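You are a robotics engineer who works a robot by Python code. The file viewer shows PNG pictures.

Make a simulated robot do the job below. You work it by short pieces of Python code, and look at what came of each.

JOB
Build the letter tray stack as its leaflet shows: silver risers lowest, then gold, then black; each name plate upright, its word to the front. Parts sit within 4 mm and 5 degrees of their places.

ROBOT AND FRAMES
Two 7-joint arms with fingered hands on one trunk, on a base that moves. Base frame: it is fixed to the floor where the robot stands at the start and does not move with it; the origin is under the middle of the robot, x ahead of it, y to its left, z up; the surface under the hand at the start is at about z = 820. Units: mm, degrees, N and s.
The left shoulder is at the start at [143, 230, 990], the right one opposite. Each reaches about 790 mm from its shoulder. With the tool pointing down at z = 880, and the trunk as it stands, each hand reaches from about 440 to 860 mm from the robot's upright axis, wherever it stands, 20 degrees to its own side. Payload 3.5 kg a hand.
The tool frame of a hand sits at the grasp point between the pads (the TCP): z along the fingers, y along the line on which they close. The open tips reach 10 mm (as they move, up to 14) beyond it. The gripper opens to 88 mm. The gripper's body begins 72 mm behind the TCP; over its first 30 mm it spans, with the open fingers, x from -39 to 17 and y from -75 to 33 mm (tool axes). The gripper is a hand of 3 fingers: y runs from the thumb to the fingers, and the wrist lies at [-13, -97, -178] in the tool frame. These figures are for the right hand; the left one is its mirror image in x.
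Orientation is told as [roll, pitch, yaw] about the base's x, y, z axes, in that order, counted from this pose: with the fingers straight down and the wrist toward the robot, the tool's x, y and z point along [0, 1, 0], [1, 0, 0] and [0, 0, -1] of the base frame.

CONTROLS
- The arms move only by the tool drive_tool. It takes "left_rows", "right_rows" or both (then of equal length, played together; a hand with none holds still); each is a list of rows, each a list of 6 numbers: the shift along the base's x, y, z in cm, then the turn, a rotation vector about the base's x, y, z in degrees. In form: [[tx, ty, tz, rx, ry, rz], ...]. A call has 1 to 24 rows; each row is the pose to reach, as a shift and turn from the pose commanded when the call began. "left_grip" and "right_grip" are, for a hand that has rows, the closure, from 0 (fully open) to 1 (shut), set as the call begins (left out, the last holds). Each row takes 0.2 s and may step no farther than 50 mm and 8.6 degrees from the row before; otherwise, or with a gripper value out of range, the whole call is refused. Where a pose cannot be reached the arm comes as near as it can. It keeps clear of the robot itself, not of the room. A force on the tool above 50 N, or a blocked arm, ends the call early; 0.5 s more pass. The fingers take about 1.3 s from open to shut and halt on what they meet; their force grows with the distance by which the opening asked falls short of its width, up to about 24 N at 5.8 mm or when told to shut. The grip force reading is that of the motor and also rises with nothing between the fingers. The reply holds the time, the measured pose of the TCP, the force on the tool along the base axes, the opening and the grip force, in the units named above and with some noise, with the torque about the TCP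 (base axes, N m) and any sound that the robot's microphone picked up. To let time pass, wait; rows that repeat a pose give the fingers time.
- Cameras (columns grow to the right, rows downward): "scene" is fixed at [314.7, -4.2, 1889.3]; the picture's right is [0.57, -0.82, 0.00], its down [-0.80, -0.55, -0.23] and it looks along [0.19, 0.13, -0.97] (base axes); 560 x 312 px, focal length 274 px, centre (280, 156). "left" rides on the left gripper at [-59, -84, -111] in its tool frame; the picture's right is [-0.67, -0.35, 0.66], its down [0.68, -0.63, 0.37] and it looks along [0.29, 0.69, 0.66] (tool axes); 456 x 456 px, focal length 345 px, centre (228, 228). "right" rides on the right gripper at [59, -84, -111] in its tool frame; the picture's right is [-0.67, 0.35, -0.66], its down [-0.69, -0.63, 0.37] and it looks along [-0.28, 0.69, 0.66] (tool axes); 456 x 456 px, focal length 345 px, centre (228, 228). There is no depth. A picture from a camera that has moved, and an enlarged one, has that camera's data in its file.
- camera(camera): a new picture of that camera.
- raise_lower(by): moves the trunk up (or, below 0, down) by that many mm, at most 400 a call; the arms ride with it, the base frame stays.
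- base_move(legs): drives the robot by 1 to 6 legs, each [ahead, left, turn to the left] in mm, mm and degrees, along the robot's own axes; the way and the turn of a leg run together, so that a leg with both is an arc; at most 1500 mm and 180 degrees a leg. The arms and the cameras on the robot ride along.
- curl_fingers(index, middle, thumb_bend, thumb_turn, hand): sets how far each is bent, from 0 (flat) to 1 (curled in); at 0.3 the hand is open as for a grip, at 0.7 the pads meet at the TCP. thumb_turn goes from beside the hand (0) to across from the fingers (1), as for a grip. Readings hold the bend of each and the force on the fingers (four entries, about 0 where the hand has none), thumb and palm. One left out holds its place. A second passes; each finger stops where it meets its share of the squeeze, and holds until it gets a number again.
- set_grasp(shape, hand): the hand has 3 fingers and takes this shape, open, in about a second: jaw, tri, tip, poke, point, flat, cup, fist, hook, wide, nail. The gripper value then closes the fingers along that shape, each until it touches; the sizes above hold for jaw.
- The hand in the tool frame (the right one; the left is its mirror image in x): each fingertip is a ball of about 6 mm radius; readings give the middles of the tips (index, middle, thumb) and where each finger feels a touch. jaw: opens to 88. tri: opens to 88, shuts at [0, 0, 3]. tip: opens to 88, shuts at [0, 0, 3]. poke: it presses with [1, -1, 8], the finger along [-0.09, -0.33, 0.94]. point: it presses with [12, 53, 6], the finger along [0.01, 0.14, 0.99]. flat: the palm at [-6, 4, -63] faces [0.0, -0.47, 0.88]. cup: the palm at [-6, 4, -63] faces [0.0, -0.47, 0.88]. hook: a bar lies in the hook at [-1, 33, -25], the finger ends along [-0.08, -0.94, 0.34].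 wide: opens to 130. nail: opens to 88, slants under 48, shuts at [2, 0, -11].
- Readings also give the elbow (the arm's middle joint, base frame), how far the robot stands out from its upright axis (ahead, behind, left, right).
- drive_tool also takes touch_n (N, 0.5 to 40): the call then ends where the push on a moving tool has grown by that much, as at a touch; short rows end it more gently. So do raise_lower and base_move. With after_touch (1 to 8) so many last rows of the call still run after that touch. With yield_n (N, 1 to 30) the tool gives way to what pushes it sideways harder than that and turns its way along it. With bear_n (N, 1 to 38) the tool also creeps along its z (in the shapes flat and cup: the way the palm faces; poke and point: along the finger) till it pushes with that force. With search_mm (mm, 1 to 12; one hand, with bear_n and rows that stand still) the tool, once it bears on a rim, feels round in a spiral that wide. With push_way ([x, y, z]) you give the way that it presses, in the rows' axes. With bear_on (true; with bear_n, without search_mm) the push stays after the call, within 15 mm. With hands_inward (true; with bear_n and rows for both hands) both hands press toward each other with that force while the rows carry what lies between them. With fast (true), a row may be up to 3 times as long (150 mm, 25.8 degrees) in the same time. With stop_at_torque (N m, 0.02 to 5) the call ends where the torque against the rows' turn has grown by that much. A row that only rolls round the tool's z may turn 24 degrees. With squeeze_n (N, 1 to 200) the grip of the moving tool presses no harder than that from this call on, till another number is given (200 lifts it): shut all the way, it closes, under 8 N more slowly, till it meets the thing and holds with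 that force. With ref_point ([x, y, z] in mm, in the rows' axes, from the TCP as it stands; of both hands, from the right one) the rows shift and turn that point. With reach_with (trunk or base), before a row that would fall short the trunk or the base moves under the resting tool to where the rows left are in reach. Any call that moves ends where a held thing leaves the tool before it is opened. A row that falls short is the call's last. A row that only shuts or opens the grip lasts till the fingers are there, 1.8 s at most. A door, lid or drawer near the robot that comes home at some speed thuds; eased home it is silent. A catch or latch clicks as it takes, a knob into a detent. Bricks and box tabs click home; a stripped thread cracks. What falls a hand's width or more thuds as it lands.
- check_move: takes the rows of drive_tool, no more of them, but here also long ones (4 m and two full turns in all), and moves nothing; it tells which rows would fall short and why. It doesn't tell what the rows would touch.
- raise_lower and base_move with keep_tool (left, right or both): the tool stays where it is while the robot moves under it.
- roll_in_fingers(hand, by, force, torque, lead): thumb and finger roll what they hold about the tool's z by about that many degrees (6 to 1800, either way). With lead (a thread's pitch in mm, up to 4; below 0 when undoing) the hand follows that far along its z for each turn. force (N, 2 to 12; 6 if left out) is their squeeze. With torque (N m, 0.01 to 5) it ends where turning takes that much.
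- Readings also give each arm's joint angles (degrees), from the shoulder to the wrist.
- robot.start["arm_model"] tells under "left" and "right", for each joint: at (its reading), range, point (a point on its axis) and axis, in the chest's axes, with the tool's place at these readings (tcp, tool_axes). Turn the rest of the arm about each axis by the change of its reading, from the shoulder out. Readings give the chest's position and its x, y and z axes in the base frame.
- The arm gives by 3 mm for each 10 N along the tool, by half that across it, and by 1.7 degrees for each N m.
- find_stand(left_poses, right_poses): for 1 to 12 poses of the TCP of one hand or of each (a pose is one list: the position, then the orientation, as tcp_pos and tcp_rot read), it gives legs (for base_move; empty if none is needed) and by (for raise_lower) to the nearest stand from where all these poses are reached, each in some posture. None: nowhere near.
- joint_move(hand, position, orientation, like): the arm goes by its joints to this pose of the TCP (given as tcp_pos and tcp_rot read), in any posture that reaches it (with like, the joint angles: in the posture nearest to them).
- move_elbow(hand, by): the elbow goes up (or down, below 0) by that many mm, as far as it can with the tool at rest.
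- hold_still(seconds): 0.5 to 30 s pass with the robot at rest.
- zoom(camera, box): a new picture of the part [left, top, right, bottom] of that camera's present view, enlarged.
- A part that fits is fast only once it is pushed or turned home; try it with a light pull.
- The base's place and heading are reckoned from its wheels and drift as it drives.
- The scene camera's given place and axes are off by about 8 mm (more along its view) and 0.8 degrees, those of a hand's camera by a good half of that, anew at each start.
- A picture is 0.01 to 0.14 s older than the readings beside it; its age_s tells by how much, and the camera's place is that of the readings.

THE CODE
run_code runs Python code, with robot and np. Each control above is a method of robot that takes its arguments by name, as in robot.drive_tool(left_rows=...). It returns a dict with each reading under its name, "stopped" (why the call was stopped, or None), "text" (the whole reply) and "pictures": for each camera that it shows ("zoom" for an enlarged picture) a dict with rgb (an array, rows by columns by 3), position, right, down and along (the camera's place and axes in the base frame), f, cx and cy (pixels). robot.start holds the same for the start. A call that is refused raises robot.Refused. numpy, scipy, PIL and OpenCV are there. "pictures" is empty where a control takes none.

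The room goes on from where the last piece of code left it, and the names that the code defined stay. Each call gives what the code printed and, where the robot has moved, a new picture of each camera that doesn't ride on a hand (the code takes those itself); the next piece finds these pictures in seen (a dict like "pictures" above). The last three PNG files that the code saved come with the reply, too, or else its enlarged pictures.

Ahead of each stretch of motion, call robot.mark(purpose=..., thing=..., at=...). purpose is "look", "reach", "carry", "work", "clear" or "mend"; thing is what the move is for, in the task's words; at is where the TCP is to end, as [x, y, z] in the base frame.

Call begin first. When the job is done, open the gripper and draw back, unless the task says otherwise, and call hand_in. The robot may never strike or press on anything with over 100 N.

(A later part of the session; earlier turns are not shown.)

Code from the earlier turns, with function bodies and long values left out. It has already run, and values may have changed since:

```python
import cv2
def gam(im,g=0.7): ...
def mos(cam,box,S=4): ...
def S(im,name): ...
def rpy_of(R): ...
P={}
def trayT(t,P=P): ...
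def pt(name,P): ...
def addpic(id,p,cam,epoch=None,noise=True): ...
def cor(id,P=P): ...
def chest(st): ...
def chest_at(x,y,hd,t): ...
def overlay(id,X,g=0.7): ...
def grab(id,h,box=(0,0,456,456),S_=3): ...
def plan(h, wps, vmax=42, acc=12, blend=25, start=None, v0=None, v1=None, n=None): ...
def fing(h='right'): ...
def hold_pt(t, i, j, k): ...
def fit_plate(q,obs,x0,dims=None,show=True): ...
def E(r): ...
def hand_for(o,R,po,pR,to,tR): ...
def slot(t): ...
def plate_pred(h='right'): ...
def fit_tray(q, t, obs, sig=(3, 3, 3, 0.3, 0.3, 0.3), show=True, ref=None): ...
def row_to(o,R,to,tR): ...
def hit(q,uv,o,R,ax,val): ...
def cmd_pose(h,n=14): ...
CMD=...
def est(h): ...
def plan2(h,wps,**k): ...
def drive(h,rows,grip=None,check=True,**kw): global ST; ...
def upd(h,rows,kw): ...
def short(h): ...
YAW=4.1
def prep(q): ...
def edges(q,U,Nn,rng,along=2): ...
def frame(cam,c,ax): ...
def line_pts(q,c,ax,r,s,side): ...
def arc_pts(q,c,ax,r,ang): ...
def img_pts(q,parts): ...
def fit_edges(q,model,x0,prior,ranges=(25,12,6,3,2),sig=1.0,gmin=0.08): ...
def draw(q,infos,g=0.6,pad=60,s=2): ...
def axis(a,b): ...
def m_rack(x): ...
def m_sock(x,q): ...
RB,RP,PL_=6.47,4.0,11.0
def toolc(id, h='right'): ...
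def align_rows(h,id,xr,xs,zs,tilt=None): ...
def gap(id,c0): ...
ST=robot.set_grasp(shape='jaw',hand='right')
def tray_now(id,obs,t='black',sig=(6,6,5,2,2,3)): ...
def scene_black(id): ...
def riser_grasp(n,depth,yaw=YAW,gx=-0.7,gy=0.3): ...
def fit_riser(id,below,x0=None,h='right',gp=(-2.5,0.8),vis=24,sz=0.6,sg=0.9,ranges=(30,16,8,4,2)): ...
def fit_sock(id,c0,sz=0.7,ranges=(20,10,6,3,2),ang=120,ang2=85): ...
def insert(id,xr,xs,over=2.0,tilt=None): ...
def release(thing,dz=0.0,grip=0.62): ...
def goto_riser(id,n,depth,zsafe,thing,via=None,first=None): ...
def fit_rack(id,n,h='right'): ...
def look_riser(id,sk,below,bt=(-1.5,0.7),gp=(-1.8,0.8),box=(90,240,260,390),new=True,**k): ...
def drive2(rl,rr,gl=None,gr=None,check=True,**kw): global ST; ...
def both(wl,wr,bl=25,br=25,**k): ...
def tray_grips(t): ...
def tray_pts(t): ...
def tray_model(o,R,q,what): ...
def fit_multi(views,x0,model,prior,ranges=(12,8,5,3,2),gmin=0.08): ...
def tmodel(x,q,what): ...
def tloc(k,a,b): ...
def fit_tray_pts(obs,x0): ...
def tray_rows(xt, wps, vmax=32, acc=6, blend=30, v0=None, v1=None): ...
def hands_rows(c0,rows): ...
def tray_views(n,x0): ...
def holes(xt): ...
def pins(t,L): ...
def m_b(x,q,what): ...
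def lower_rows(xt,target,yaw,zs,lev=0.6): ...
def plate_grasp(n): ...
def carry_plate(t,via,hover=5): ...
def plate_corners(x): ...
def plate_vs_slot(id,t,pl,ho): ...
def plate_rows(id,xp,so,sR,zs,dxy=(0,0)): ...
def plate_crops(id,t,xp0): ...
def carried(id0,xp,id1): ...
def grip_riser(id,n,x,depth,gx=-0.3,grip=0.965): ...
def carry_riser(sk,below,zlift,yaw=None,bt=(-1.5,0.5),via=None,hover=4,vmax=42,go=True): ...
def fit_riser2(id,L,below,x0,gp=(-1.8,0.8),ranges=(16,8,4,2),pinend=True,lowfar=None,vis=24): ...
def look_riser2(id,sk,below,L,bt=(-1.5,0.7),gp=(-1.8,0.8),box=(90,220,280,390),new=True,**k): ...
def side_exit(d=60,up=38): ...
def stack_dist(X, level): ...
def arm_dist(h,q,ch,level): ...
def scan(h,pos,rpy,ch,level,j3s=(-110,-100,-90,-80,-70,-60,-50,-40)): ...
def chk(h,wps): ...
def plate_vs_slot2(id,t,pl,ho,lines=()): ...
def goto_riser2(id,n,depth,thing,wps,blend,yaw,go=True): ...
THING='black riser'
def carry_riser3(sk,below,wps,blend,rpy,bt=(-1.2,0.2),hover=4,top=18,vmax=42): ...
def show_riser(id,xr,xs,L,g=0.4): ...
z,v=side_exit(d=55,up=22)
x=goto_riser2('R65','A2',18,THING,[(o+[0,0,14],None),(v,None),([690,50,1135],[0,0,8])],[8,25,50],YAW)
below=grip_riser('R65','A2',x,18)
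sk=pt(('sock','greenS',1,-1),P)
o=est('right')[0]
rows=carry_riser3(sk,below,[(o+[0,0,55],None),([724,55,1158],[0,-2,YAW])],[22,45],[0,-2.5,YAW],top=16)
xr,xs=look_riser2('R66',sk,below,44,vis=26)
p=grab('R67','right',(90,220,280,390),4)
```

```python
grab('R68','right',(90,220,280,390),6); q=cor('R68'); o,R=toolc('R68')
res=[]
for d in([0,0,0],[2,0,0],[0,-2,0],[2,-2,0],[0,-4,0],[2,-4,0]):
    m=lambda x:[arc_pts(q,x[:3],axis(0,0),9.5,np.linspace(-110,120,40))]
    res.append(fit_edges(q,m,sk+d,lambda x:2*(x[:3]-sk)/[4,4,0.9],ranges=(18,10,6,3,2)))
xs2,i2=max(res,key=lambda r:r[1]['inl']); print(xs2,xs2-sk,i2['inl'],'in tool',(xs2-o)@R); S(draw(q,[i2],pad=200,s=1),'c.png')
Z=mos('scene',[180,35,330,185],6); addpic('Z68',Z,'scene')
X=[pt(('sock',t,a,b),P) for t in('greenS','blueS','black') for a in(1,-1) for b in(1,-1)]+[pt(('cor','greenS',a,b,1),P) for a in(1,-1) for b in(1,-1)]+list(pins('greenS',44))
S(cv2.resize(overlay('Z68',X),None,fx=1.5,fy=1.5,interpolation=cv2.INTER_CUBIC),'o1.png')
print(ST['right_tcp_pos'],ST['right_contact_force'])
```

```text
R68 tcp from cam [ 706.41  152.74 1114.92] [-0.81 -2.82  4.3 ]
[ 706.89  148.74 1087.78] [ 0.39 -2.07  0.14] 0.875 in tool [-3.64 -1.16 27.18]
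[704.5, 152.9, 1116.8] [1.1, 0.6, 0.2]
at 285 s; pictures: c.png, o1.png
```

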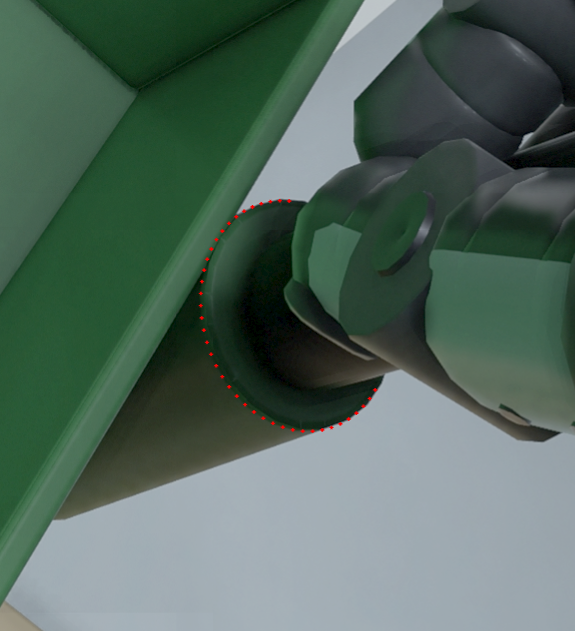

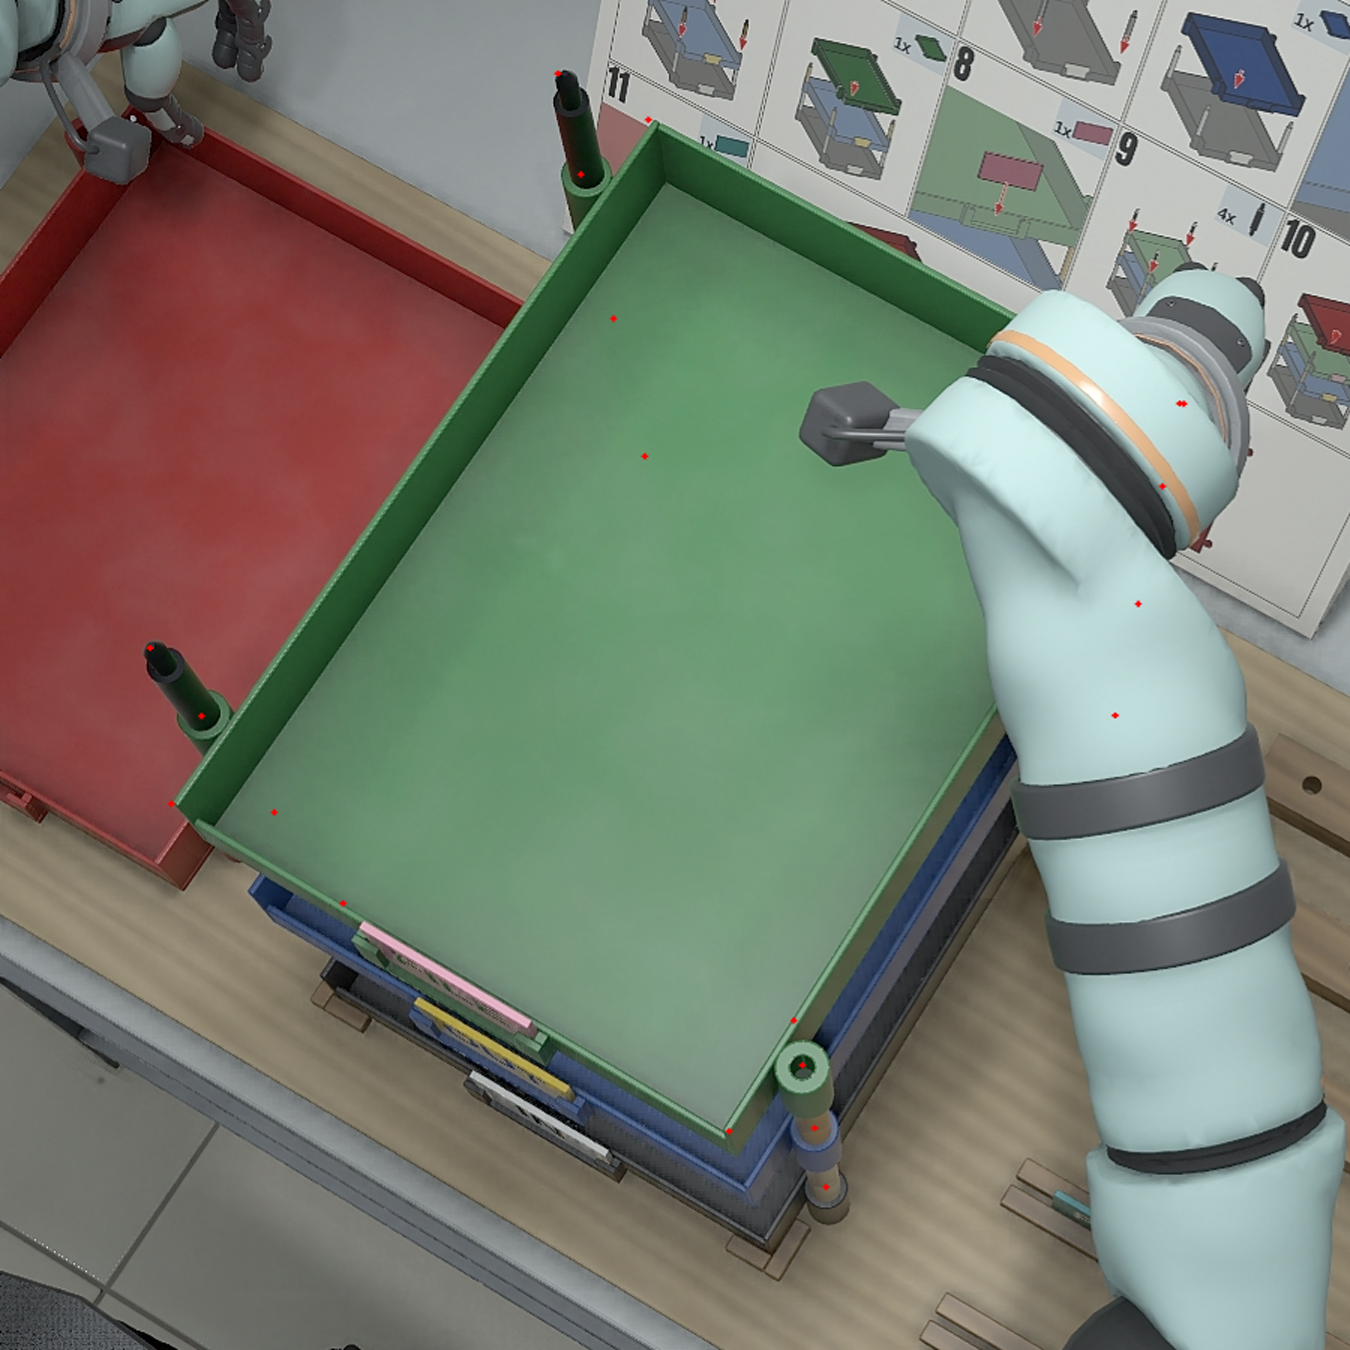

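```python
release(THING,0.3)
grab('R69','right',(90,220,280,390),6); q=cor('R69'); o,R=toolc('R69')
res=[]
for d in([0,0,0],[2,0,0],[0,-2,0],[2,-2,0],[0,-4,0],[2,-4,0]):
    m=lambda x:[arc_pts(q,x[:3],axis(0,0),9.5,np.linspace(-110,120,40))]
    res.append(fit_edges(q,m,sk+d,lambda x:2*(x[:3]-sk)/[4,4,0.9],ranges=(18,10,6,3,2)))
xs2,i2=max(res,key=lambda r:r[1]['inl']); print(xs2,xs2-sk,i2['inl'],'in tool',(xs2-o)@R)
ax=axis(0,0); m=[arc_pts(q,xs2,ax,RB,np.linspace(-85,85,12)),arc_pts(q,xs2+44*ax,ax,RB,np.linspace(-170,170,20))]
S(draw(q,[i2,dict(U=img_pts(q,m)[0])],pad=100,s=1,g=0.5),'c.png')
Z=mos('scene',[180,35,330,185],6); addpic('Z69',Z,'scene')
S(cv2.resize(overlay('Z69',X),None,fx=1.5,fy=1.5,interpolation=cv2.INTER_CUBIC),'o1.png')
```

```text
t 287.1 R cam [ 706.09  152.98 1117.73] [-0.81 -2.82  4.4 ] cmd [ 705.23  152.74 1116.96] [-0.93 -2.74  4.14] F [-1.1  0.2  0. ] T [ 0.02  0.04 -0.02] w 33.3 g 0.2 q [  92   41  -41   75   88 -109   74] el [ 412.  -42. 1156.]
tips [[4.8, 23.2, 3.3], [-9.4, 23.0, 3.6], [-0.1, -23.0, 2.4]] forces [0.0, 0.0, 0.1, 0.1, 0.0, 0.0] bend [0.55, 0.55, 0.55, 1.0] touch None w 33.3 g 0.2 meanF None
R69 tcp from cam [ 706.09  152.98 1117.73] [-0.81 -2.82  4.4 ]
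[ 708.64  150.19 1088.17] [ 2.14 -0.62  0.53] 0.625 in tool [-2.55  0.88 29.68]
at 287 s; pictures: scene, c.png, o1.png
```

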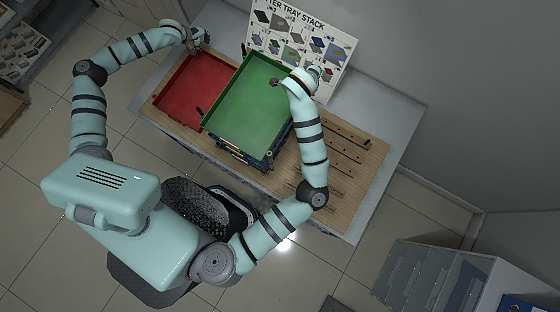

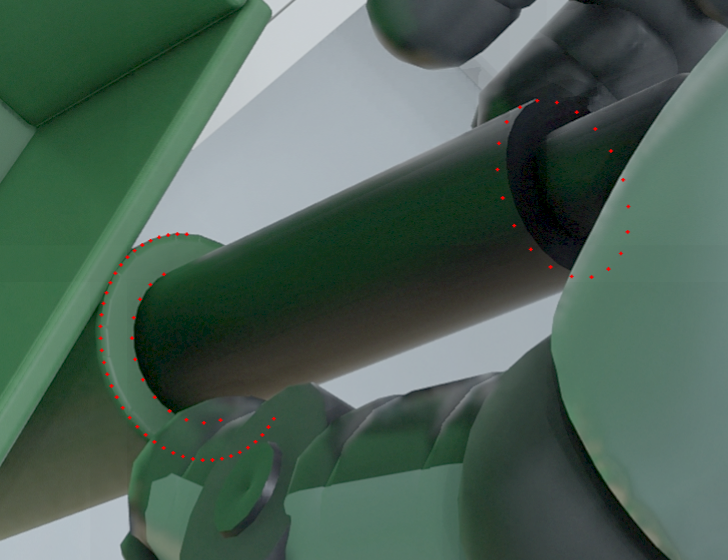

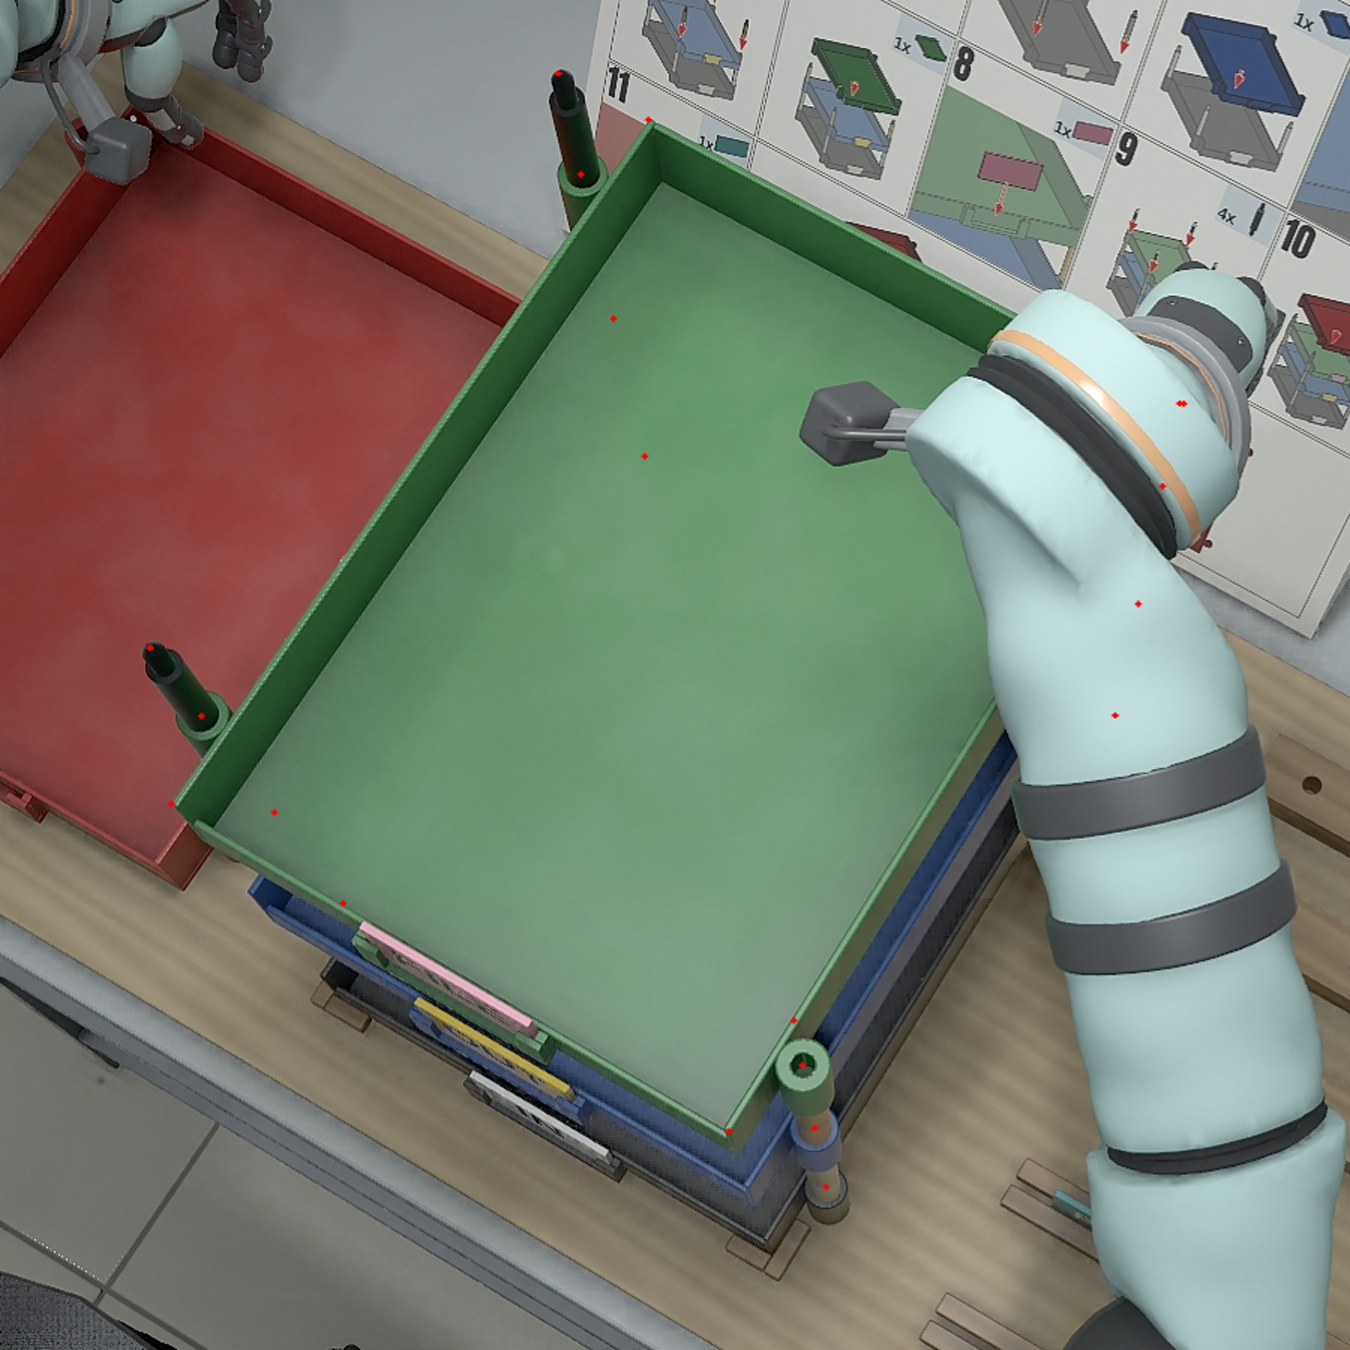

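```python
o=est('right')[0]; z,v=side_exit(d=70,up=20)
x=goto_riser2('R70','A4',18,THING,[(o+[0,0,14],None),(v,None)],[8,30],-4)
```

```text
14
t 291.0 R cam [ 751.62 -118.7   878.06] [ 0.13 -0.19 -3.78] cmd [ 750.38 -116.59  878.72] [ 0. -0. -4.] F [-0.3 -0.1  0.4] T [ 0.   -0.02 -0.02] w 33.3 g 0.0 q [ 64  49 -32  50  74 -68  29] el [ 361. -123. 1054.]
R70 tcp from cam [ 751.62 -118.7   878.06] [ 0.13 -0.19 -3.78]
A4 shift [ 2.03 -1.62 -0.31] in tool [ 0.16  0.84 33.2 ] inl 0.85
at 291 s; pictures: scene, c.png
```

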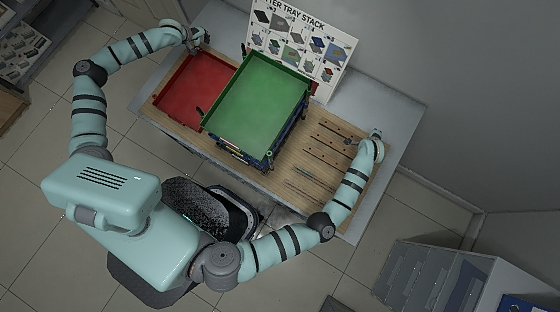

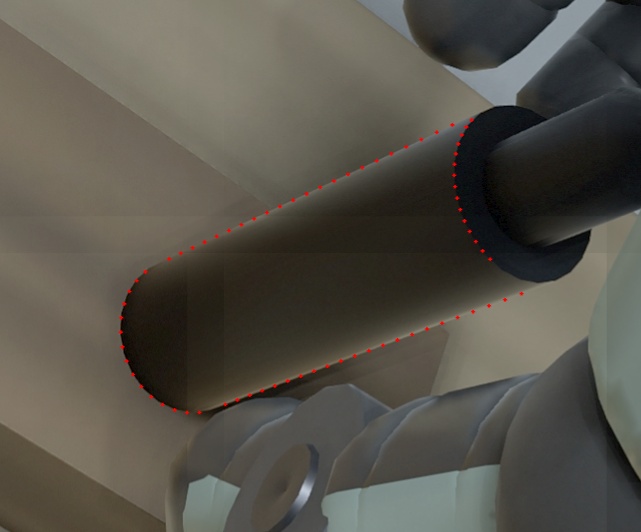

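```python
below=grip_riser('R70','A4',x,18,gx=-0.1)
assert min(ST['right_finger forces'][0],ST['right_finger forces'][4])>1.5
sk=pt(('sock','greenS',-1,-1),P); o=est('right')[0]
rows=carry_riser3(sk,below,[(o+[0,0,60],None),([515,55,1156],[0,-2,12])],[26,45],[0,-2.5,15],top=16)
drive('right',rows); fing()
xr,xs=look_riser2('R71',sk,below,44,vis=26); show_riser('R71',xr,xs,44)
```

```text
d [ 0.67  0.29 -4.2 ]
t 293.2 R cam [ 751.54 -116.04  873.26] [ 0.07 -0.02 -3.8 ] cmd [ 751.05 -116.3   874.52] [ 0. -0. -4.] F [-0.1  0.4  1.3] T [-0.02  0.02  0.01] w 6.4 g 5.5 q [ 64  48 -32  49  73 -67  28] el [ 363. -122. 1049.]
tips [[4.5, 10.4, 3.2], [-8.8, 7.4, 3.8], [-0.1, -8.9, 1.3]] forces [2.6, 2.9, 0.1, 0.0, 5.7, 0.1] bend [0.67, 0.68, 0.67, 1.0] touch [[2.7, 7.2, 2.9], [-5.6, 4.7, 4.3], [-0.1, -5.2, 3.2]] w 6.4 g 5.5 meanF [-0.16, -0.08, 0.18]
t 297.9 R cam [ 454.95  130.52 1135.76] [ 0.29 -2.36 15.04] cmd [ 454.93  132.95 1137.3 ] [-0.  -2.5 15. ] F [0.4 0.9 0.5] T [ 0.02 -0.01 -0.02] w 5.5 g 5.5 q [  92   75  -39  133  122 -113  103] el [ 318. -180. 1214.]
tips [[4.5, 10.4, 3.2], [-9.6, 7.3, 3.3], [-0.1, -8.9, 1.3]] forces [2.9, 4.1, 0.0, 0.0, 4.9, 0.0] bend [0.67, 0.69, 0.68, 1.0] touch [[3.0, 7.0, 3.3], [-5.9, 4.8, 2.7], [0.0, -4.9, 2.4]] w 5.5 g 5.5 meanF None
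R71 tcp from cam [ 454.95  130.52 1135.76] [ 0.29 -2.36 15.04]
riser shoulder [ 457.47  131.16 1108.27] tilt(x,y) [ 0.65 -1.14] | in tool [-0.17  1.47 27.57] prior [-0.93  1.34  2.05] med 0.34 inl 0.80 sd [0.22 0.05 0.32 0.17 0.04]
socket [ 458.18  131.41 1087.59] shift [ 0.72 -0.77 -0.04] inl 0.69
tip - hole [-0.9   0.08  4.68]
at 298 s; pictures: scene, c.png, a.png
```

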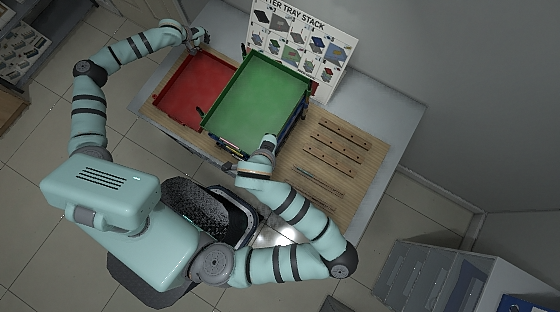

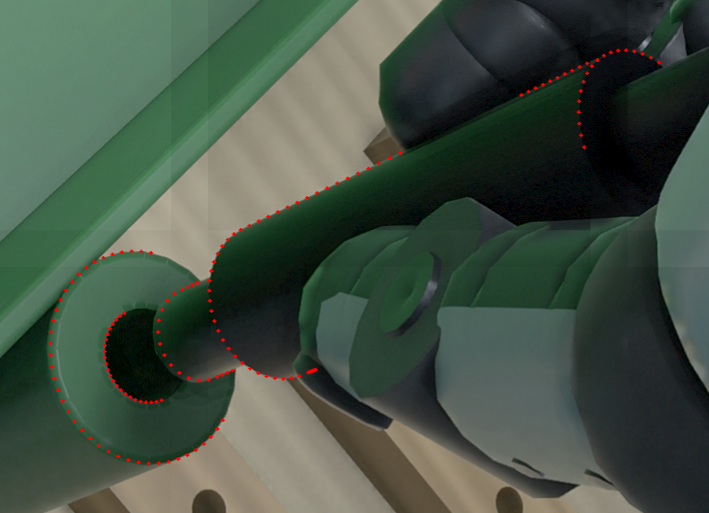

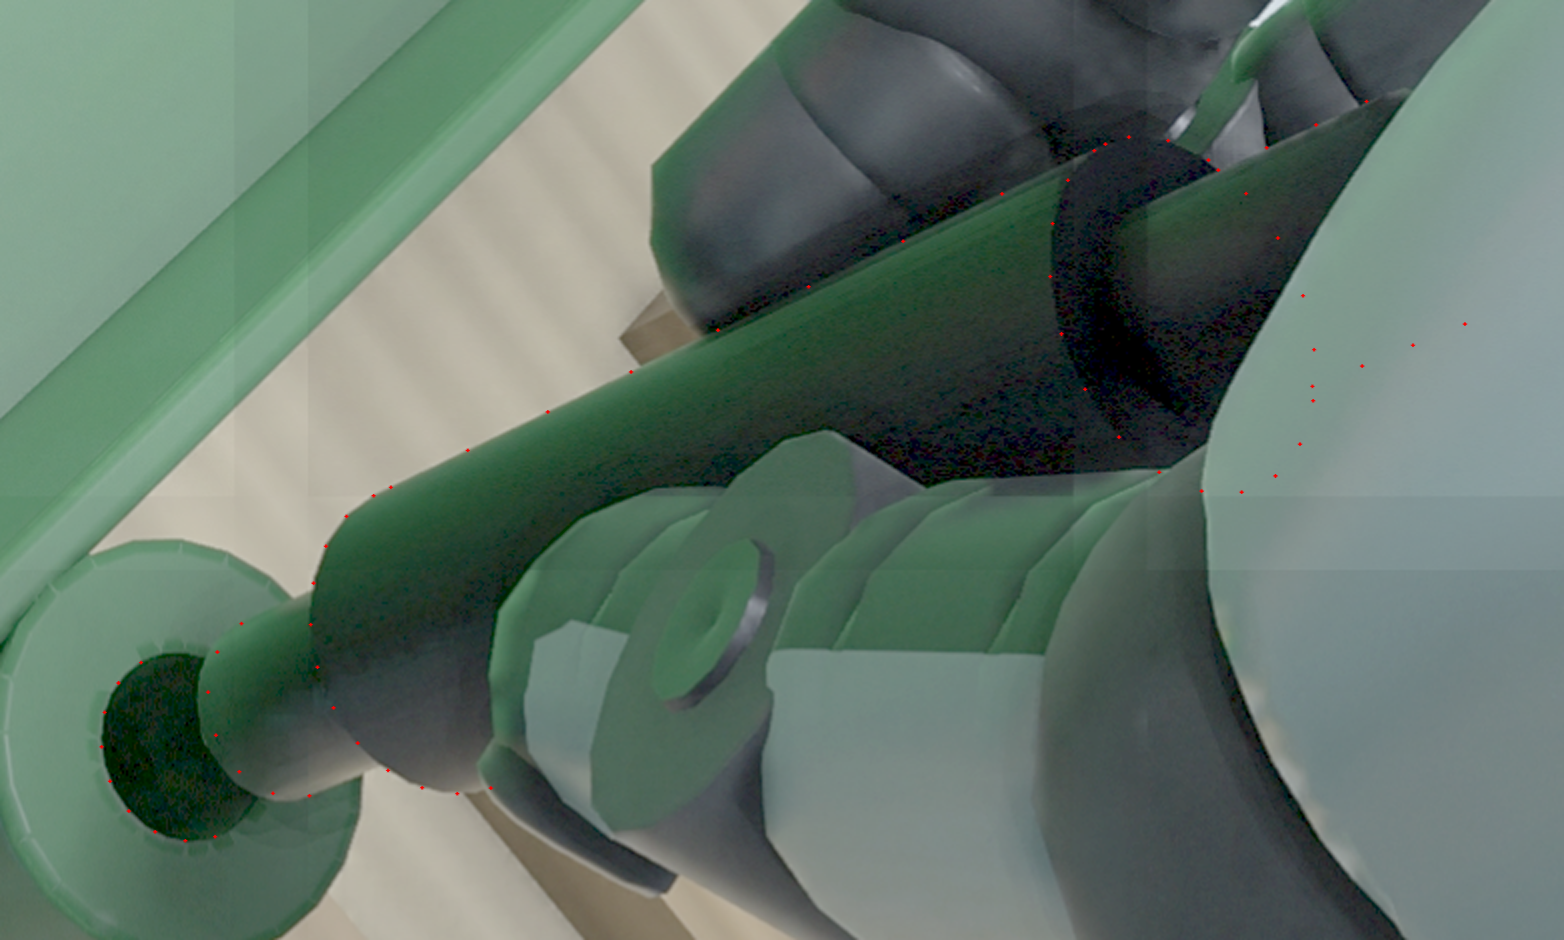

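```python
def insert(id,xr,xs,over=2.0,tilt=None,tn=5):
    z0=xr[2]-xs[2]
    zs=[(0.6,z0-(z0-17.5)*0.4),(1,17.8),(1,16),(1,13.5),(1,10.5),(1,7),(1,3.5),(1,0.5),(1,-over)]
    rows=align_rows('right',id,xr,xs,zs,tilt); print(rows[1])
    z=CMD['right'][0][2]
    drive('right',rows,touch_n=tn); fing(); print('went down',z-CMD['right'][0][2],'of',z0)
insert('R71',xr,xs,over=2.8,tn=4); print(ST['stopped'])
p=grab('R72','right',(90,220,280,390),4); S(gam(p['rgb'],0.55),'a.png')
```

```text
[0.04, 0.079, -0.29, -1.137, -0.655, 0.0]
t 300.5 R cam [ 455.65  131.69 1116.69] [-1.05 -2.76 15.15] cmd [ 455.41  133.64 1116.96] [-1.27 -2.84 15.06] F [-0.1 -0.7  0. ] T [-0.02  0.03  0.01] w 5.5 g 6.9 q [  90   74  -41  136  118 -112  104] el [ 319. -178. 1205.]
  STOP: stopped in row 9 (right hand): the force on the tool changed by as much as was asked; the commanded pose now lies on the row's line, as far along as the tool got
tips [[4.5, 10.4, 3.2], [-9.8, 7.1, 2.8], [0.6, -9.0, 1.5]] forces [3.5, 4.5, 0.0, 0.1, 7.1, 0.0] bend [0.67, 0.69, 0.68, 1.0] touch [[3.0, 6.4, 3.0], [-6.0, 4.9, 2.6], [0.6, -4.9, 3.4]] w 5.5 g 6.9 meanF None
went down 20.339882634080368 of 20.678131187806002
stopped in row 9 (right hand): the force on the tool changed by as much as was asked; the commanded pose now lies on the row's line, as far along as the tool got
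R72 tcp from cam [ 455.65  131.69 1116.69] [-1.05 -2.76 15.15]
at 300 s; pictures: scene, a.png
```

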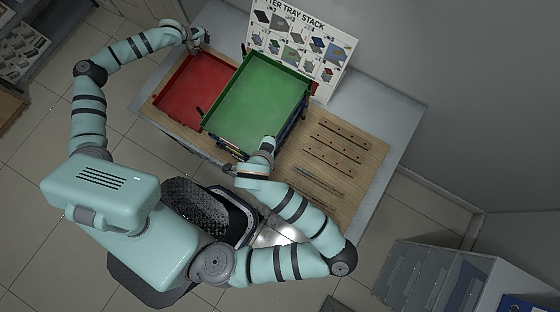

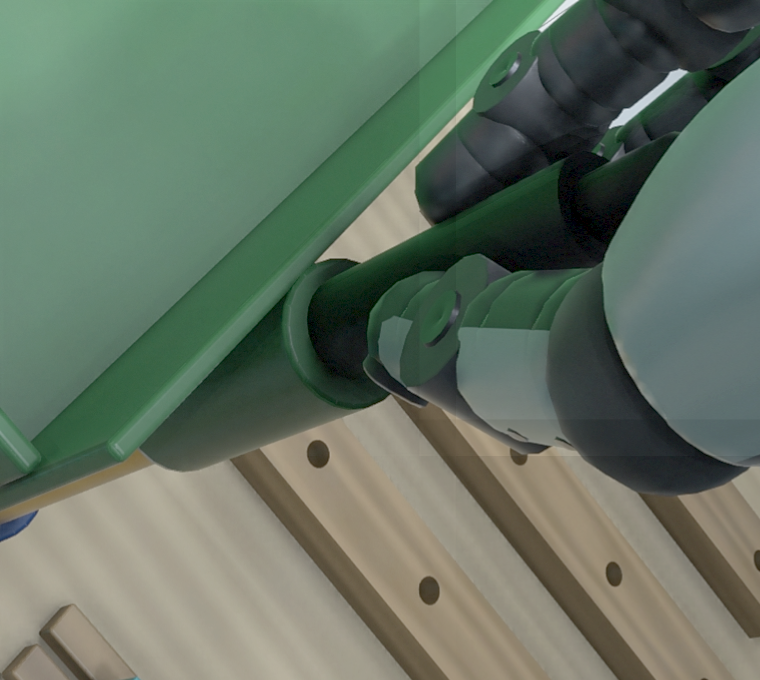

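```python
ch0=chest(ST); print(ch0[0],ST['trunk travel left (down, up)'],chest_at(41.8,279.7,0.3,130)[0])
gl,gr=tray_grips('red'); pl_,pr_=tray_grips('redS')
for t in(130,190,225):
    ch=chest_at(41.8+5,279.7,0.3,t); print('=== t',t,ch[0])
    print('right pick'); scan('right',gr,[0,0,YAW],ch,2,j3s=(-110,-100,-90,-80,-70))
    print('left pick'); scan('left',gl,[0,0,YAW],ch,2,j3s=(-70,))
    print('left top over pile'); scan('left',[gl[0]+40,gl[1]-15,1212],[0,0,YAW],ch,2,j3s=(-70,))
    print('left hover'); scan('left',pl_+[0,0,45],[0,0,YAW],ch,2,j3s=(-70,))
    print('left place'); scan('left',pl_,[0,0,YAW],ch,2,j3s=(-70,))
```

```text
[  66.1  280.4 1133.2] [-211.0, 243.0] [  61.6   279.8  1127.55]
=== t 130 [  66.6   279.8  1127.55]
right pick
   [ 130  -16 -110   75  102  -70  141] m 7 el [ 320.  272. 1204.] dist [133.  93. 143.]
   [ 117  -13 -100   76   93  -87  143] m 10 el [ 352.  247. 1161.] dist [ 81.  71. 143.]
   [ 103  -12  -90   76   85 -102  143] m 11 el [ 366.  228. 1109.] dist [ 46.  46. 143.]
   [  90  -13  -80   76   76 -115  141] m 10 el [ 361.  215. 1053.] dist [ 51.  51. 143.]
   [  77  -16  -70   75   65 -125  135] m 7 el [338. 211. 999.] dist [ 74.  74. 143.]
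left pick
   [ 72  64 -70  69  83 -52  48] m 66 el [ 336.  726. 1099.] dist [303. 264. 259.]
left top over pile
left hover
   [122  23 -70  28 107 -99  66] m 26 el [ 394.  466. 1271.] dist [152. 151. 201.]
left place
   [116  28 -70  43 103 -98  74] m 41 el [ 407.  501. 1249.] dist [155. 145. 158.]
=== t 190 [  37.2   279.65 1196.25]
right pick
   [ 103  -21 -110   62   87  -75  136] m 2 el [ 309.  257. 1183.] dist [127.  95. 143.]
   [  92  -18 -100   62   78  -86  135] m 4 el [ 320.  237. 1147.] dist [100.  88. 143.]
   [ 82 -17 -90  62  68 -96 131] m 5 el [ 318.  221. 1107.] dist [ 94.  89. 143.]
   [  71  -18  -80   62   56 -103  126] m 4 el [ 303.  212. 1069.] dist [109.  96. 143.]
   [  60  -21  -70   62   43 -107  118] m 2 el [ 278.  210. 1034.] dist [134. 106. 143.]
left pick
   [ 64  48 -70  46  85 -43  33] m 43 el [ 335.  674. 1124.] dist [294. 264. 259.]
left top over pile
left hover
   [110  18 -70  24 100 -89  61] m 22 el [ 376.  457. 1305.] dist [181. 178. 201.]
left place
   [104  22 -70  37  96 -88  68] m 34 el [ 386.  487. 1281.] dist [173. 161. 158.]
=== t 225 [  20.05  279.56 1236.33]
right pick
   [  87  -25 -110   50   79  -74  129] m -1 el [ 282.  251. 1172.] dist [144. 107. 143.]
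   [  79  -23 -100   50   68  -81  126] m 0 el [ 284.  237. 1145.] dist [133. 105. 143.]
   [ 70 -22 -90  50  58 -87 123] m 1 el [ 278.  226. 1118.] dist [134. 107. 143.]
   [ 62 -23 -80  50  46 -91 117] m 0 el [ 264.  220. 1092.] dist [147. 113. 143.]
   [ 53 -25 -70  50  33 -93 110] m -1 el [ 244.  219. 1070.] dist [167. 120. 143.]
left pick
left top over pile
left hover
left place
   [ 99  15 -70  26  92 -80  61] m 24 el [ 369.  462. 1300.] dist [181. 169. 158.]
at 300 s; pictures: none, as the robot has not moved
```

```python
release(THING,0.2)
c0={h:CMD[h][0].copy() for h in CMD}
robot.mark(purpose='clear',thing=THING,at=(est('right')[0]+[0,0,50]).tolist())
ST=robot.raise_lower(by=50); print(ST['stopped'])
for h in('left','right'):
    r=cmd_pose(h); print(h,r[0],r[0]-c0[h],r[2],ST[h+'_tcp_pos'],ST[h+'_tcp_rot'],rpy_of(CMD[h][1]),ST[h+'_joint angles']); CMD[h][0]=r[0]
ch=chest(ST); print(ch[0],ch[1][0],chest_at(46.8,279.7,0.3,180)[0])
print('right pick'); scan('right',gr,[0,0,YAW],ch,2,j3s=(-110,-100,-90,-80,-70))
for p_ in (gl,[gl[0]+10,gl[1]-20,1208],pl_+[0,0,40]): scan('left',p_,[0,-6,YAW],ch,2,j3s=(-70,))
```

```text
t 302.4 R cam [ 455.77  131.79 1116.6 ] [-1.04 -2.78 15.14] cmd [ 455.41  133.64 1117.26] [-1.27 -2.84 15.06] F [-0.4 -0.6 -0.8] T [0.01 0.   0.  ] w 32.1 g 0.0 q [  90   74  -41  136  118 -112  104] el [ 319. -178. 1205.]
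tips [[5.0, 23.7, 3.1], [-8.8, 21.6, 4.8], [-0.1, -24.2, 3.4]] forces [0.0, 0.1, 0.1, 0.1, 0.0, 0.0] bend [0.55, 0.55, 0.56, 1.0] touch None w 32.1 g 0.0 meanF None
None
left [705.5  652.66 960.39] [ 0.04 -0.42 50.89] [0.29] [705.9, 653.2, 959.5] [-0.1, -0.1, 4.0] [-0.   0.   4.1] [62.6, 56.9, -45.8, 65.7, 79.0, -68.4, 43.6]
right [ 455.29  133.7  1167.25] [-0.12  0.06 49.99] [0.26] [456.8, 133.9, 1166.5] [-0.9, -2.4, 15.1] [-1.27 -2.84 15.06] [99.5, 77.9, -60.0, 133.3, 111.0, -95.8, 96.0]
[  48.4  281.  1185.2] [ 0.99 -0.01  0.1 ] [  42.1   279.68 1184.8 ]
right pick
   [ 110  -19 -110   66   90  -75  140] m 3 el [ 320.  261. 1189.] dist [122.  90. 143.]
   [  98  -16 -100   67   81  -88  139] m 6 el [ 335.  239. 1149.] dist [ 88.  80. 143.]
   [ 86 -15 -90  67  71 -99 135] m 7 el [ 335.  222. 1105.] dist [ 76.  76. 143.]
   [  75  -16  -80   67   60 -107  130] m 6 el [ 321.  211. 1061.] dist [ 91.  88. 143.]
   [  63  -19  -70   66   47 -112  122] m 3 el [ 293.  209. 1022.] dist [119. 100. 143.]
   [ 63  56 -70  61  69 -39  49] m 59 el [ 324.  710. 1118.] dist [315. 268. 261.]
   [100  64 -70  59 104 -79  45] m 56 el [ 333.  693. 1286.] dist [319. 333. 303.]
   [110  28 -70  49  94 -90  76] m 46 el [ 393.  514. 1293.] dist [196. 184. 192.]
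at 304 s; pictures: scene
```

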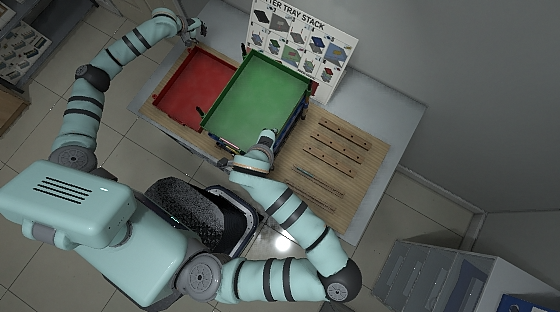

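```python
gl,gr=tray_grips('red'); o=est('right')[0]
robot.mark(purpose='reach',thing='red tray',at=gr.tolist())
wr=[([o[0],o[1],1184],None),([434,270,1188],[0,0,10]),([gr[0]+2,gr[1]-28,1186],[0,0,YAW]),(gr+[0,0,50],None)]
wl=[(gl+[0,0,50],[0,-6,YAW])]
rl,rr=both(wl,wr,25,[10,40,45],vmax=44,acc=10)
print(np.round(np.array(rr)[:,:3]*10+o))
ext=lambda r,dz:[r[-1][:2]+[r[-1][2]+dz]+r[-1][3:]]
print(robot.check_move(left_rows=rl+ext(rl,-5),right_rows=rr+ext(rr,-5))['text'])
drive2(rl,rr,0.68,0.68)
ch=chest(ST); print(ch[0],arm_dist('right',np.array(ST['right_joint angles']),ch,2))
grab('R73','right',(0,0,456,456),2); grab('L73','left',(0,0,456,456),2)
X=tray_pts('red')
S(overlay('R73',X,0.55),'r.png'); S(overlay('L73',X,0.55),'l.png')
```

```text
[[ 456.  134. 1176.]
 [ 454.  149. 1184.]
 [ 449.  177. 1185.]
 [ 443.  216. 1186.]
 [ 436.  258. 1187.]
 [ 430.  300. 1188.]
 [ 425.  342. 1187.]
 [ 419.  385. 1187.]
 [ 413.  427. 1187.]
 [ 408.  469. 1181.]
 [ 405.  491. 1147.]
 [ 405.  495. 1104.]
 [ 405.  499. 1062.]
 [ 404.  503. 1019.]
 [ 404.  508.  977.]
 [ 404.  511.  942.]
 [ 404.  513.  917.]
 [ 404.  515.  901.]
 [ 404.  515.  896.]]
every row is in reach
left fingertips at the last pose, as now bent (base frame): [[726.0, 649.0, 859.0], [725.0, 663.0, 859.0], [685.0, 653.0, 854.0]]
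right fingertips at the last pose, as now bent (base frame): [[425.0, 522.0, 843.0], [426.0, 508.0, 842.0], [379.0, 514.0, 843.0]]
t 308.3 L cam [705.25 655.08 910.65] [-0.2  -6.2   4.02] cmd [705.46 653.08 909.5 ] [-0.  -6.   4.1] F [ 0.7 -0.7 -0.3] T [ 0.01  0.01 -0.01] w 28.6 g 0.0 q [ 56  56 -46  69  67 -56  46] el [ 310.  723. 1104.]
t 308.3 R cam [402.18 516.34 894.6 ] [-0.18 -0.08  4.09] cmd [402.74 515.41 896.2 ] [ 0.  -0.   4.1] F [ 0.1 -0.4 -0.4] T [-0.03  0.   -0.02] w 28.0 g 0.0 q [  98  -12  -89   74   82 -101  140] el [ 354.  222. 1158.]
[  47.6  282.8 1185.5] [np.float64(83.48453398952651), np.float64(78.24444206720383), np.float64(146.47603949025842)]
R73 tcp from cam [402.18 516.34 894.6 ] [-0.18 -0.08  4.09]
L73 tcp from cam [705.25 655.08 910.65] [-0.2  -6.2   4.02]
at 308 s; pictures: scene, r.png, l.png
```

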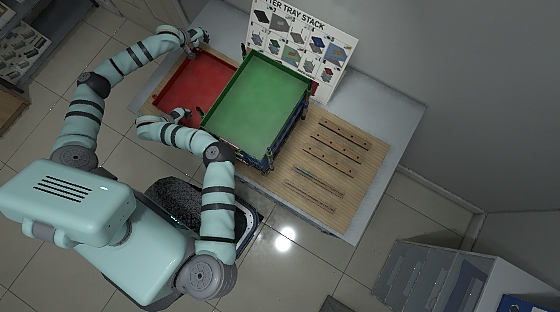

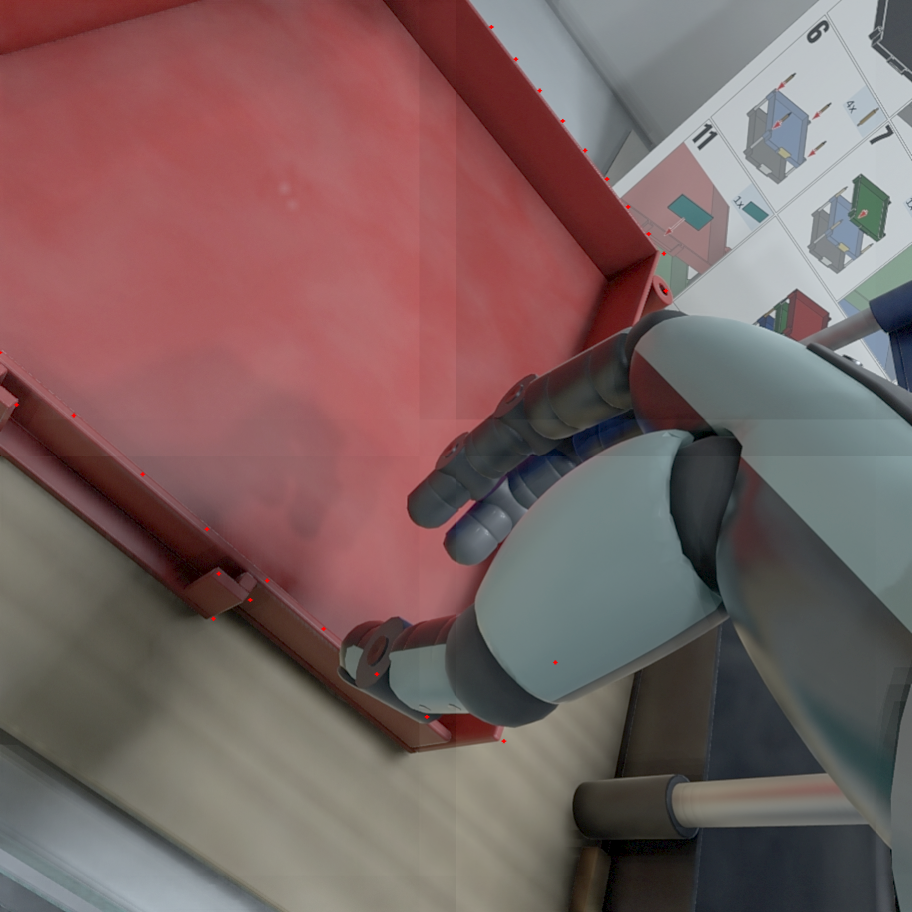

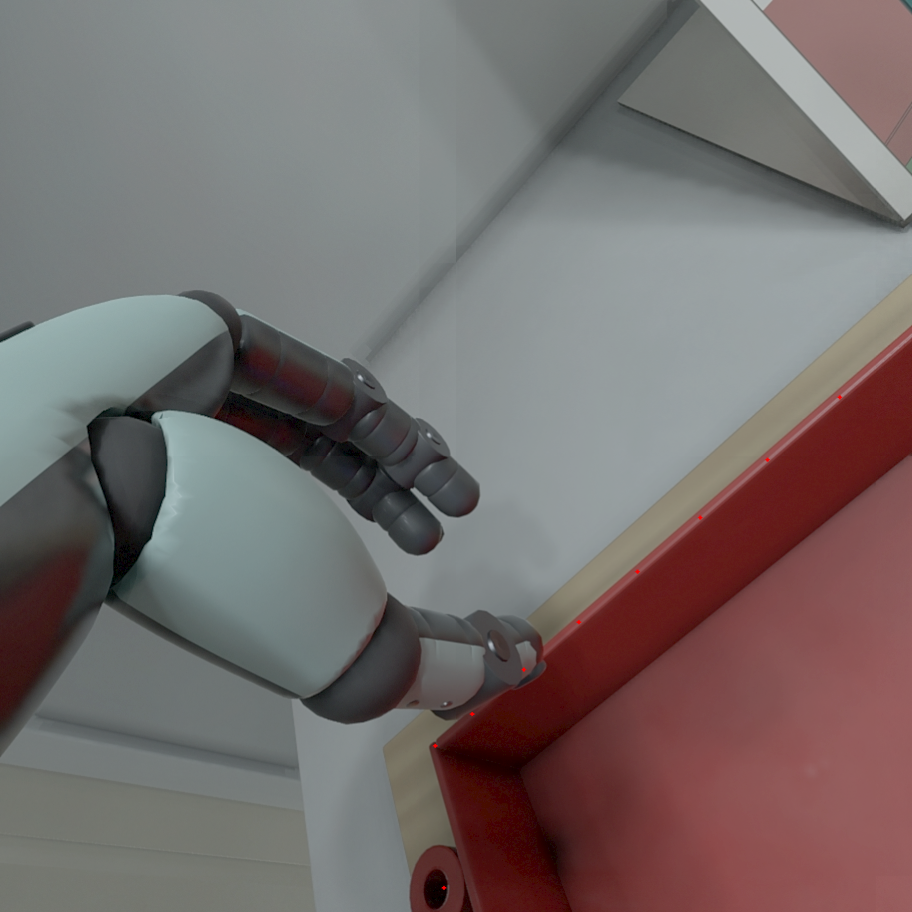

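```python
o,Rg=trayT('red'); xt=np.r_[o,0,0,P['red'][2]]; tg=trayT('redS')[0]; print(xt,tg)
for dx,dy in[(0,0),(10,-15),(20,-18),(30,-20),(40,-20)]:
    pts=[[0,0,0],[0,0,45],[dx*.5,dy*.5,140],[dx,dy,200],[dx,dy,240],[dx,dy,280],[dx,dy,320],[dx,dy-10,348]]+[[dx+(tg[0]-o[0]-dx)*f,dy+(tg[1]-o[1]-dy)*f,351] for f in(.12,.25,.4,.6,.8,1)]+[[tg[0]-o[0],tg[1]-o[1],tg[2]-o[2]+z] for z in(38,0)]
    r=[[p[0]/10,p[1]/10,(p[2]-50)/10,0,0,0] for p in pts]
    print(dx,dy,robot.check_move(left_rows=r,right_rows=r)['text'].split('fingertips')[0][:330])
```

```text
[554.94 584.5  828.     0.     0.     4.13] [ 572.7  265.5 1131.7]
0 0 right hand would fall short: row 6, 7, 8 (row 6: the arm would meet the robot's body; short by 10.0 mm and 0.0 degrees; another posture of the arm reaches the last pose; with reach_with the robot looks for a place from which the rows are in reach)
left 
10 -15 every row is in reach
left 
20 -18 every row is in reach
left 
30 -20 every row is in reach
left 
40 -20 every row is in reach
left
at 308 s; pictures: scene
```

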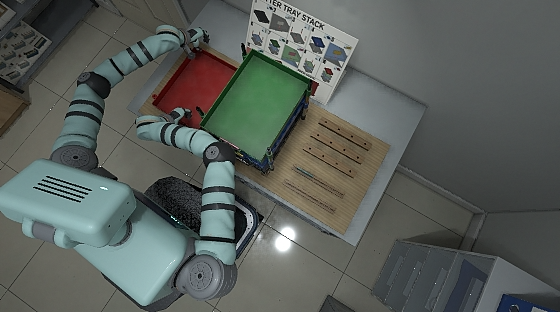

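```python
rl,rr=both([(gl,None)],[(gr,None)],vmax=20,acc=6)
drive2(rl,rr,touch_n=6)
assert not ST['stopped']
print(arm_dist('right',np.array(ST['right_joint angles']),chest(ST),2))
z=[[0,0,0,0,0,0]]*10
drive2(z,z,1.0,1.0,check=False,squeeze_n=15); fing('left'); fing('right')
```

```text
t 311.5 L cam [705.2  651.78 859.64] [-0.14 -6.1   3.89] cmd [705.46 653.08 859.5 ] [-0.  -6.   4.1] F [-0.1 -0.3 -0.7] T [-0.02 -0.02 -0.01] w 28.6 g 0.1 q [ 53  52 -47  63  62 -49  43] el [ 309.  706. 1079.]
t 311.5 R cam [402.79 515.11 845.52] [-0.18 -0.09  4.08] cmd [402.74 515.41 846.2 ] [ 0.  -0.   4.1] F [-0.5 -0.1  0.2] T [ 0.02 -0.01  0.02] w 28.0 g 0.1 q [  86  -15  -89   68   71 -101  137] el [ 335.  220. 1104.]
[np.float64(74.83513844927302), np.float64(74.83513844927302), np.float64(144.73685457264781)]
t 315.2 L cam [705.21 652.23 858.73] [-0.19 -6.07  3.93] cmd [705.46 653.08 859.5 ] [-0.  -6.   4.1] F [0.4 0.8 0.3] T [-0.01  0.03  0.01] w 0.3 g 15.2 q [ 53  52 -47  64  62 -49  44] el [ 308.  708. 1077.]
t 315.2 R cam [402.69 516.42 845.13] [-0.32 -0.    4.13] cmd [402.74 515.41 846.2 ] [ 0.  -0.   4.1] F [-0.5  0.1 -0.7] T [0. 0. 0.] w 0.0 g 14.4 q [  86  -15  -89   68   71 -101  137] el [ 334.  220. 1105.]
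tips [[-6.8, 3.5, 3.0], [9.5, 4.7, 1.9], [-0.8, -6.2, 1.5]] forces [11.1, 3.4, 0.0, 0.0, 13.9, 0.1] bend [0.7, 0.71, 0.69, 1.0] touch [[-6.6, 1.6, 3.1], [8.9, 0.7, 1.8], [-1.1, -2.3, 1.8]] w 0.3 g 15.2 meanF [0.59, 0.16, -0.09]
tips [[4.9, 2.6, 3.2], [-10.1, 2.4, 3.9], [0.1, -7.2, 2.5]] forces [7.2, 7.0, 0.0, 0.0, 14.8, 0.0] bend [0.71, 0.71, 0.7, 1.0] touch [[4.8, -0.7, 2.9], [-9.9, -0.3, 4.1], [-0.5, -2.6, 2.5]] w 0.0 g 14.4 meanF [-0.67, -0.11, 0.05]
at 315 s; pictures: scene
```

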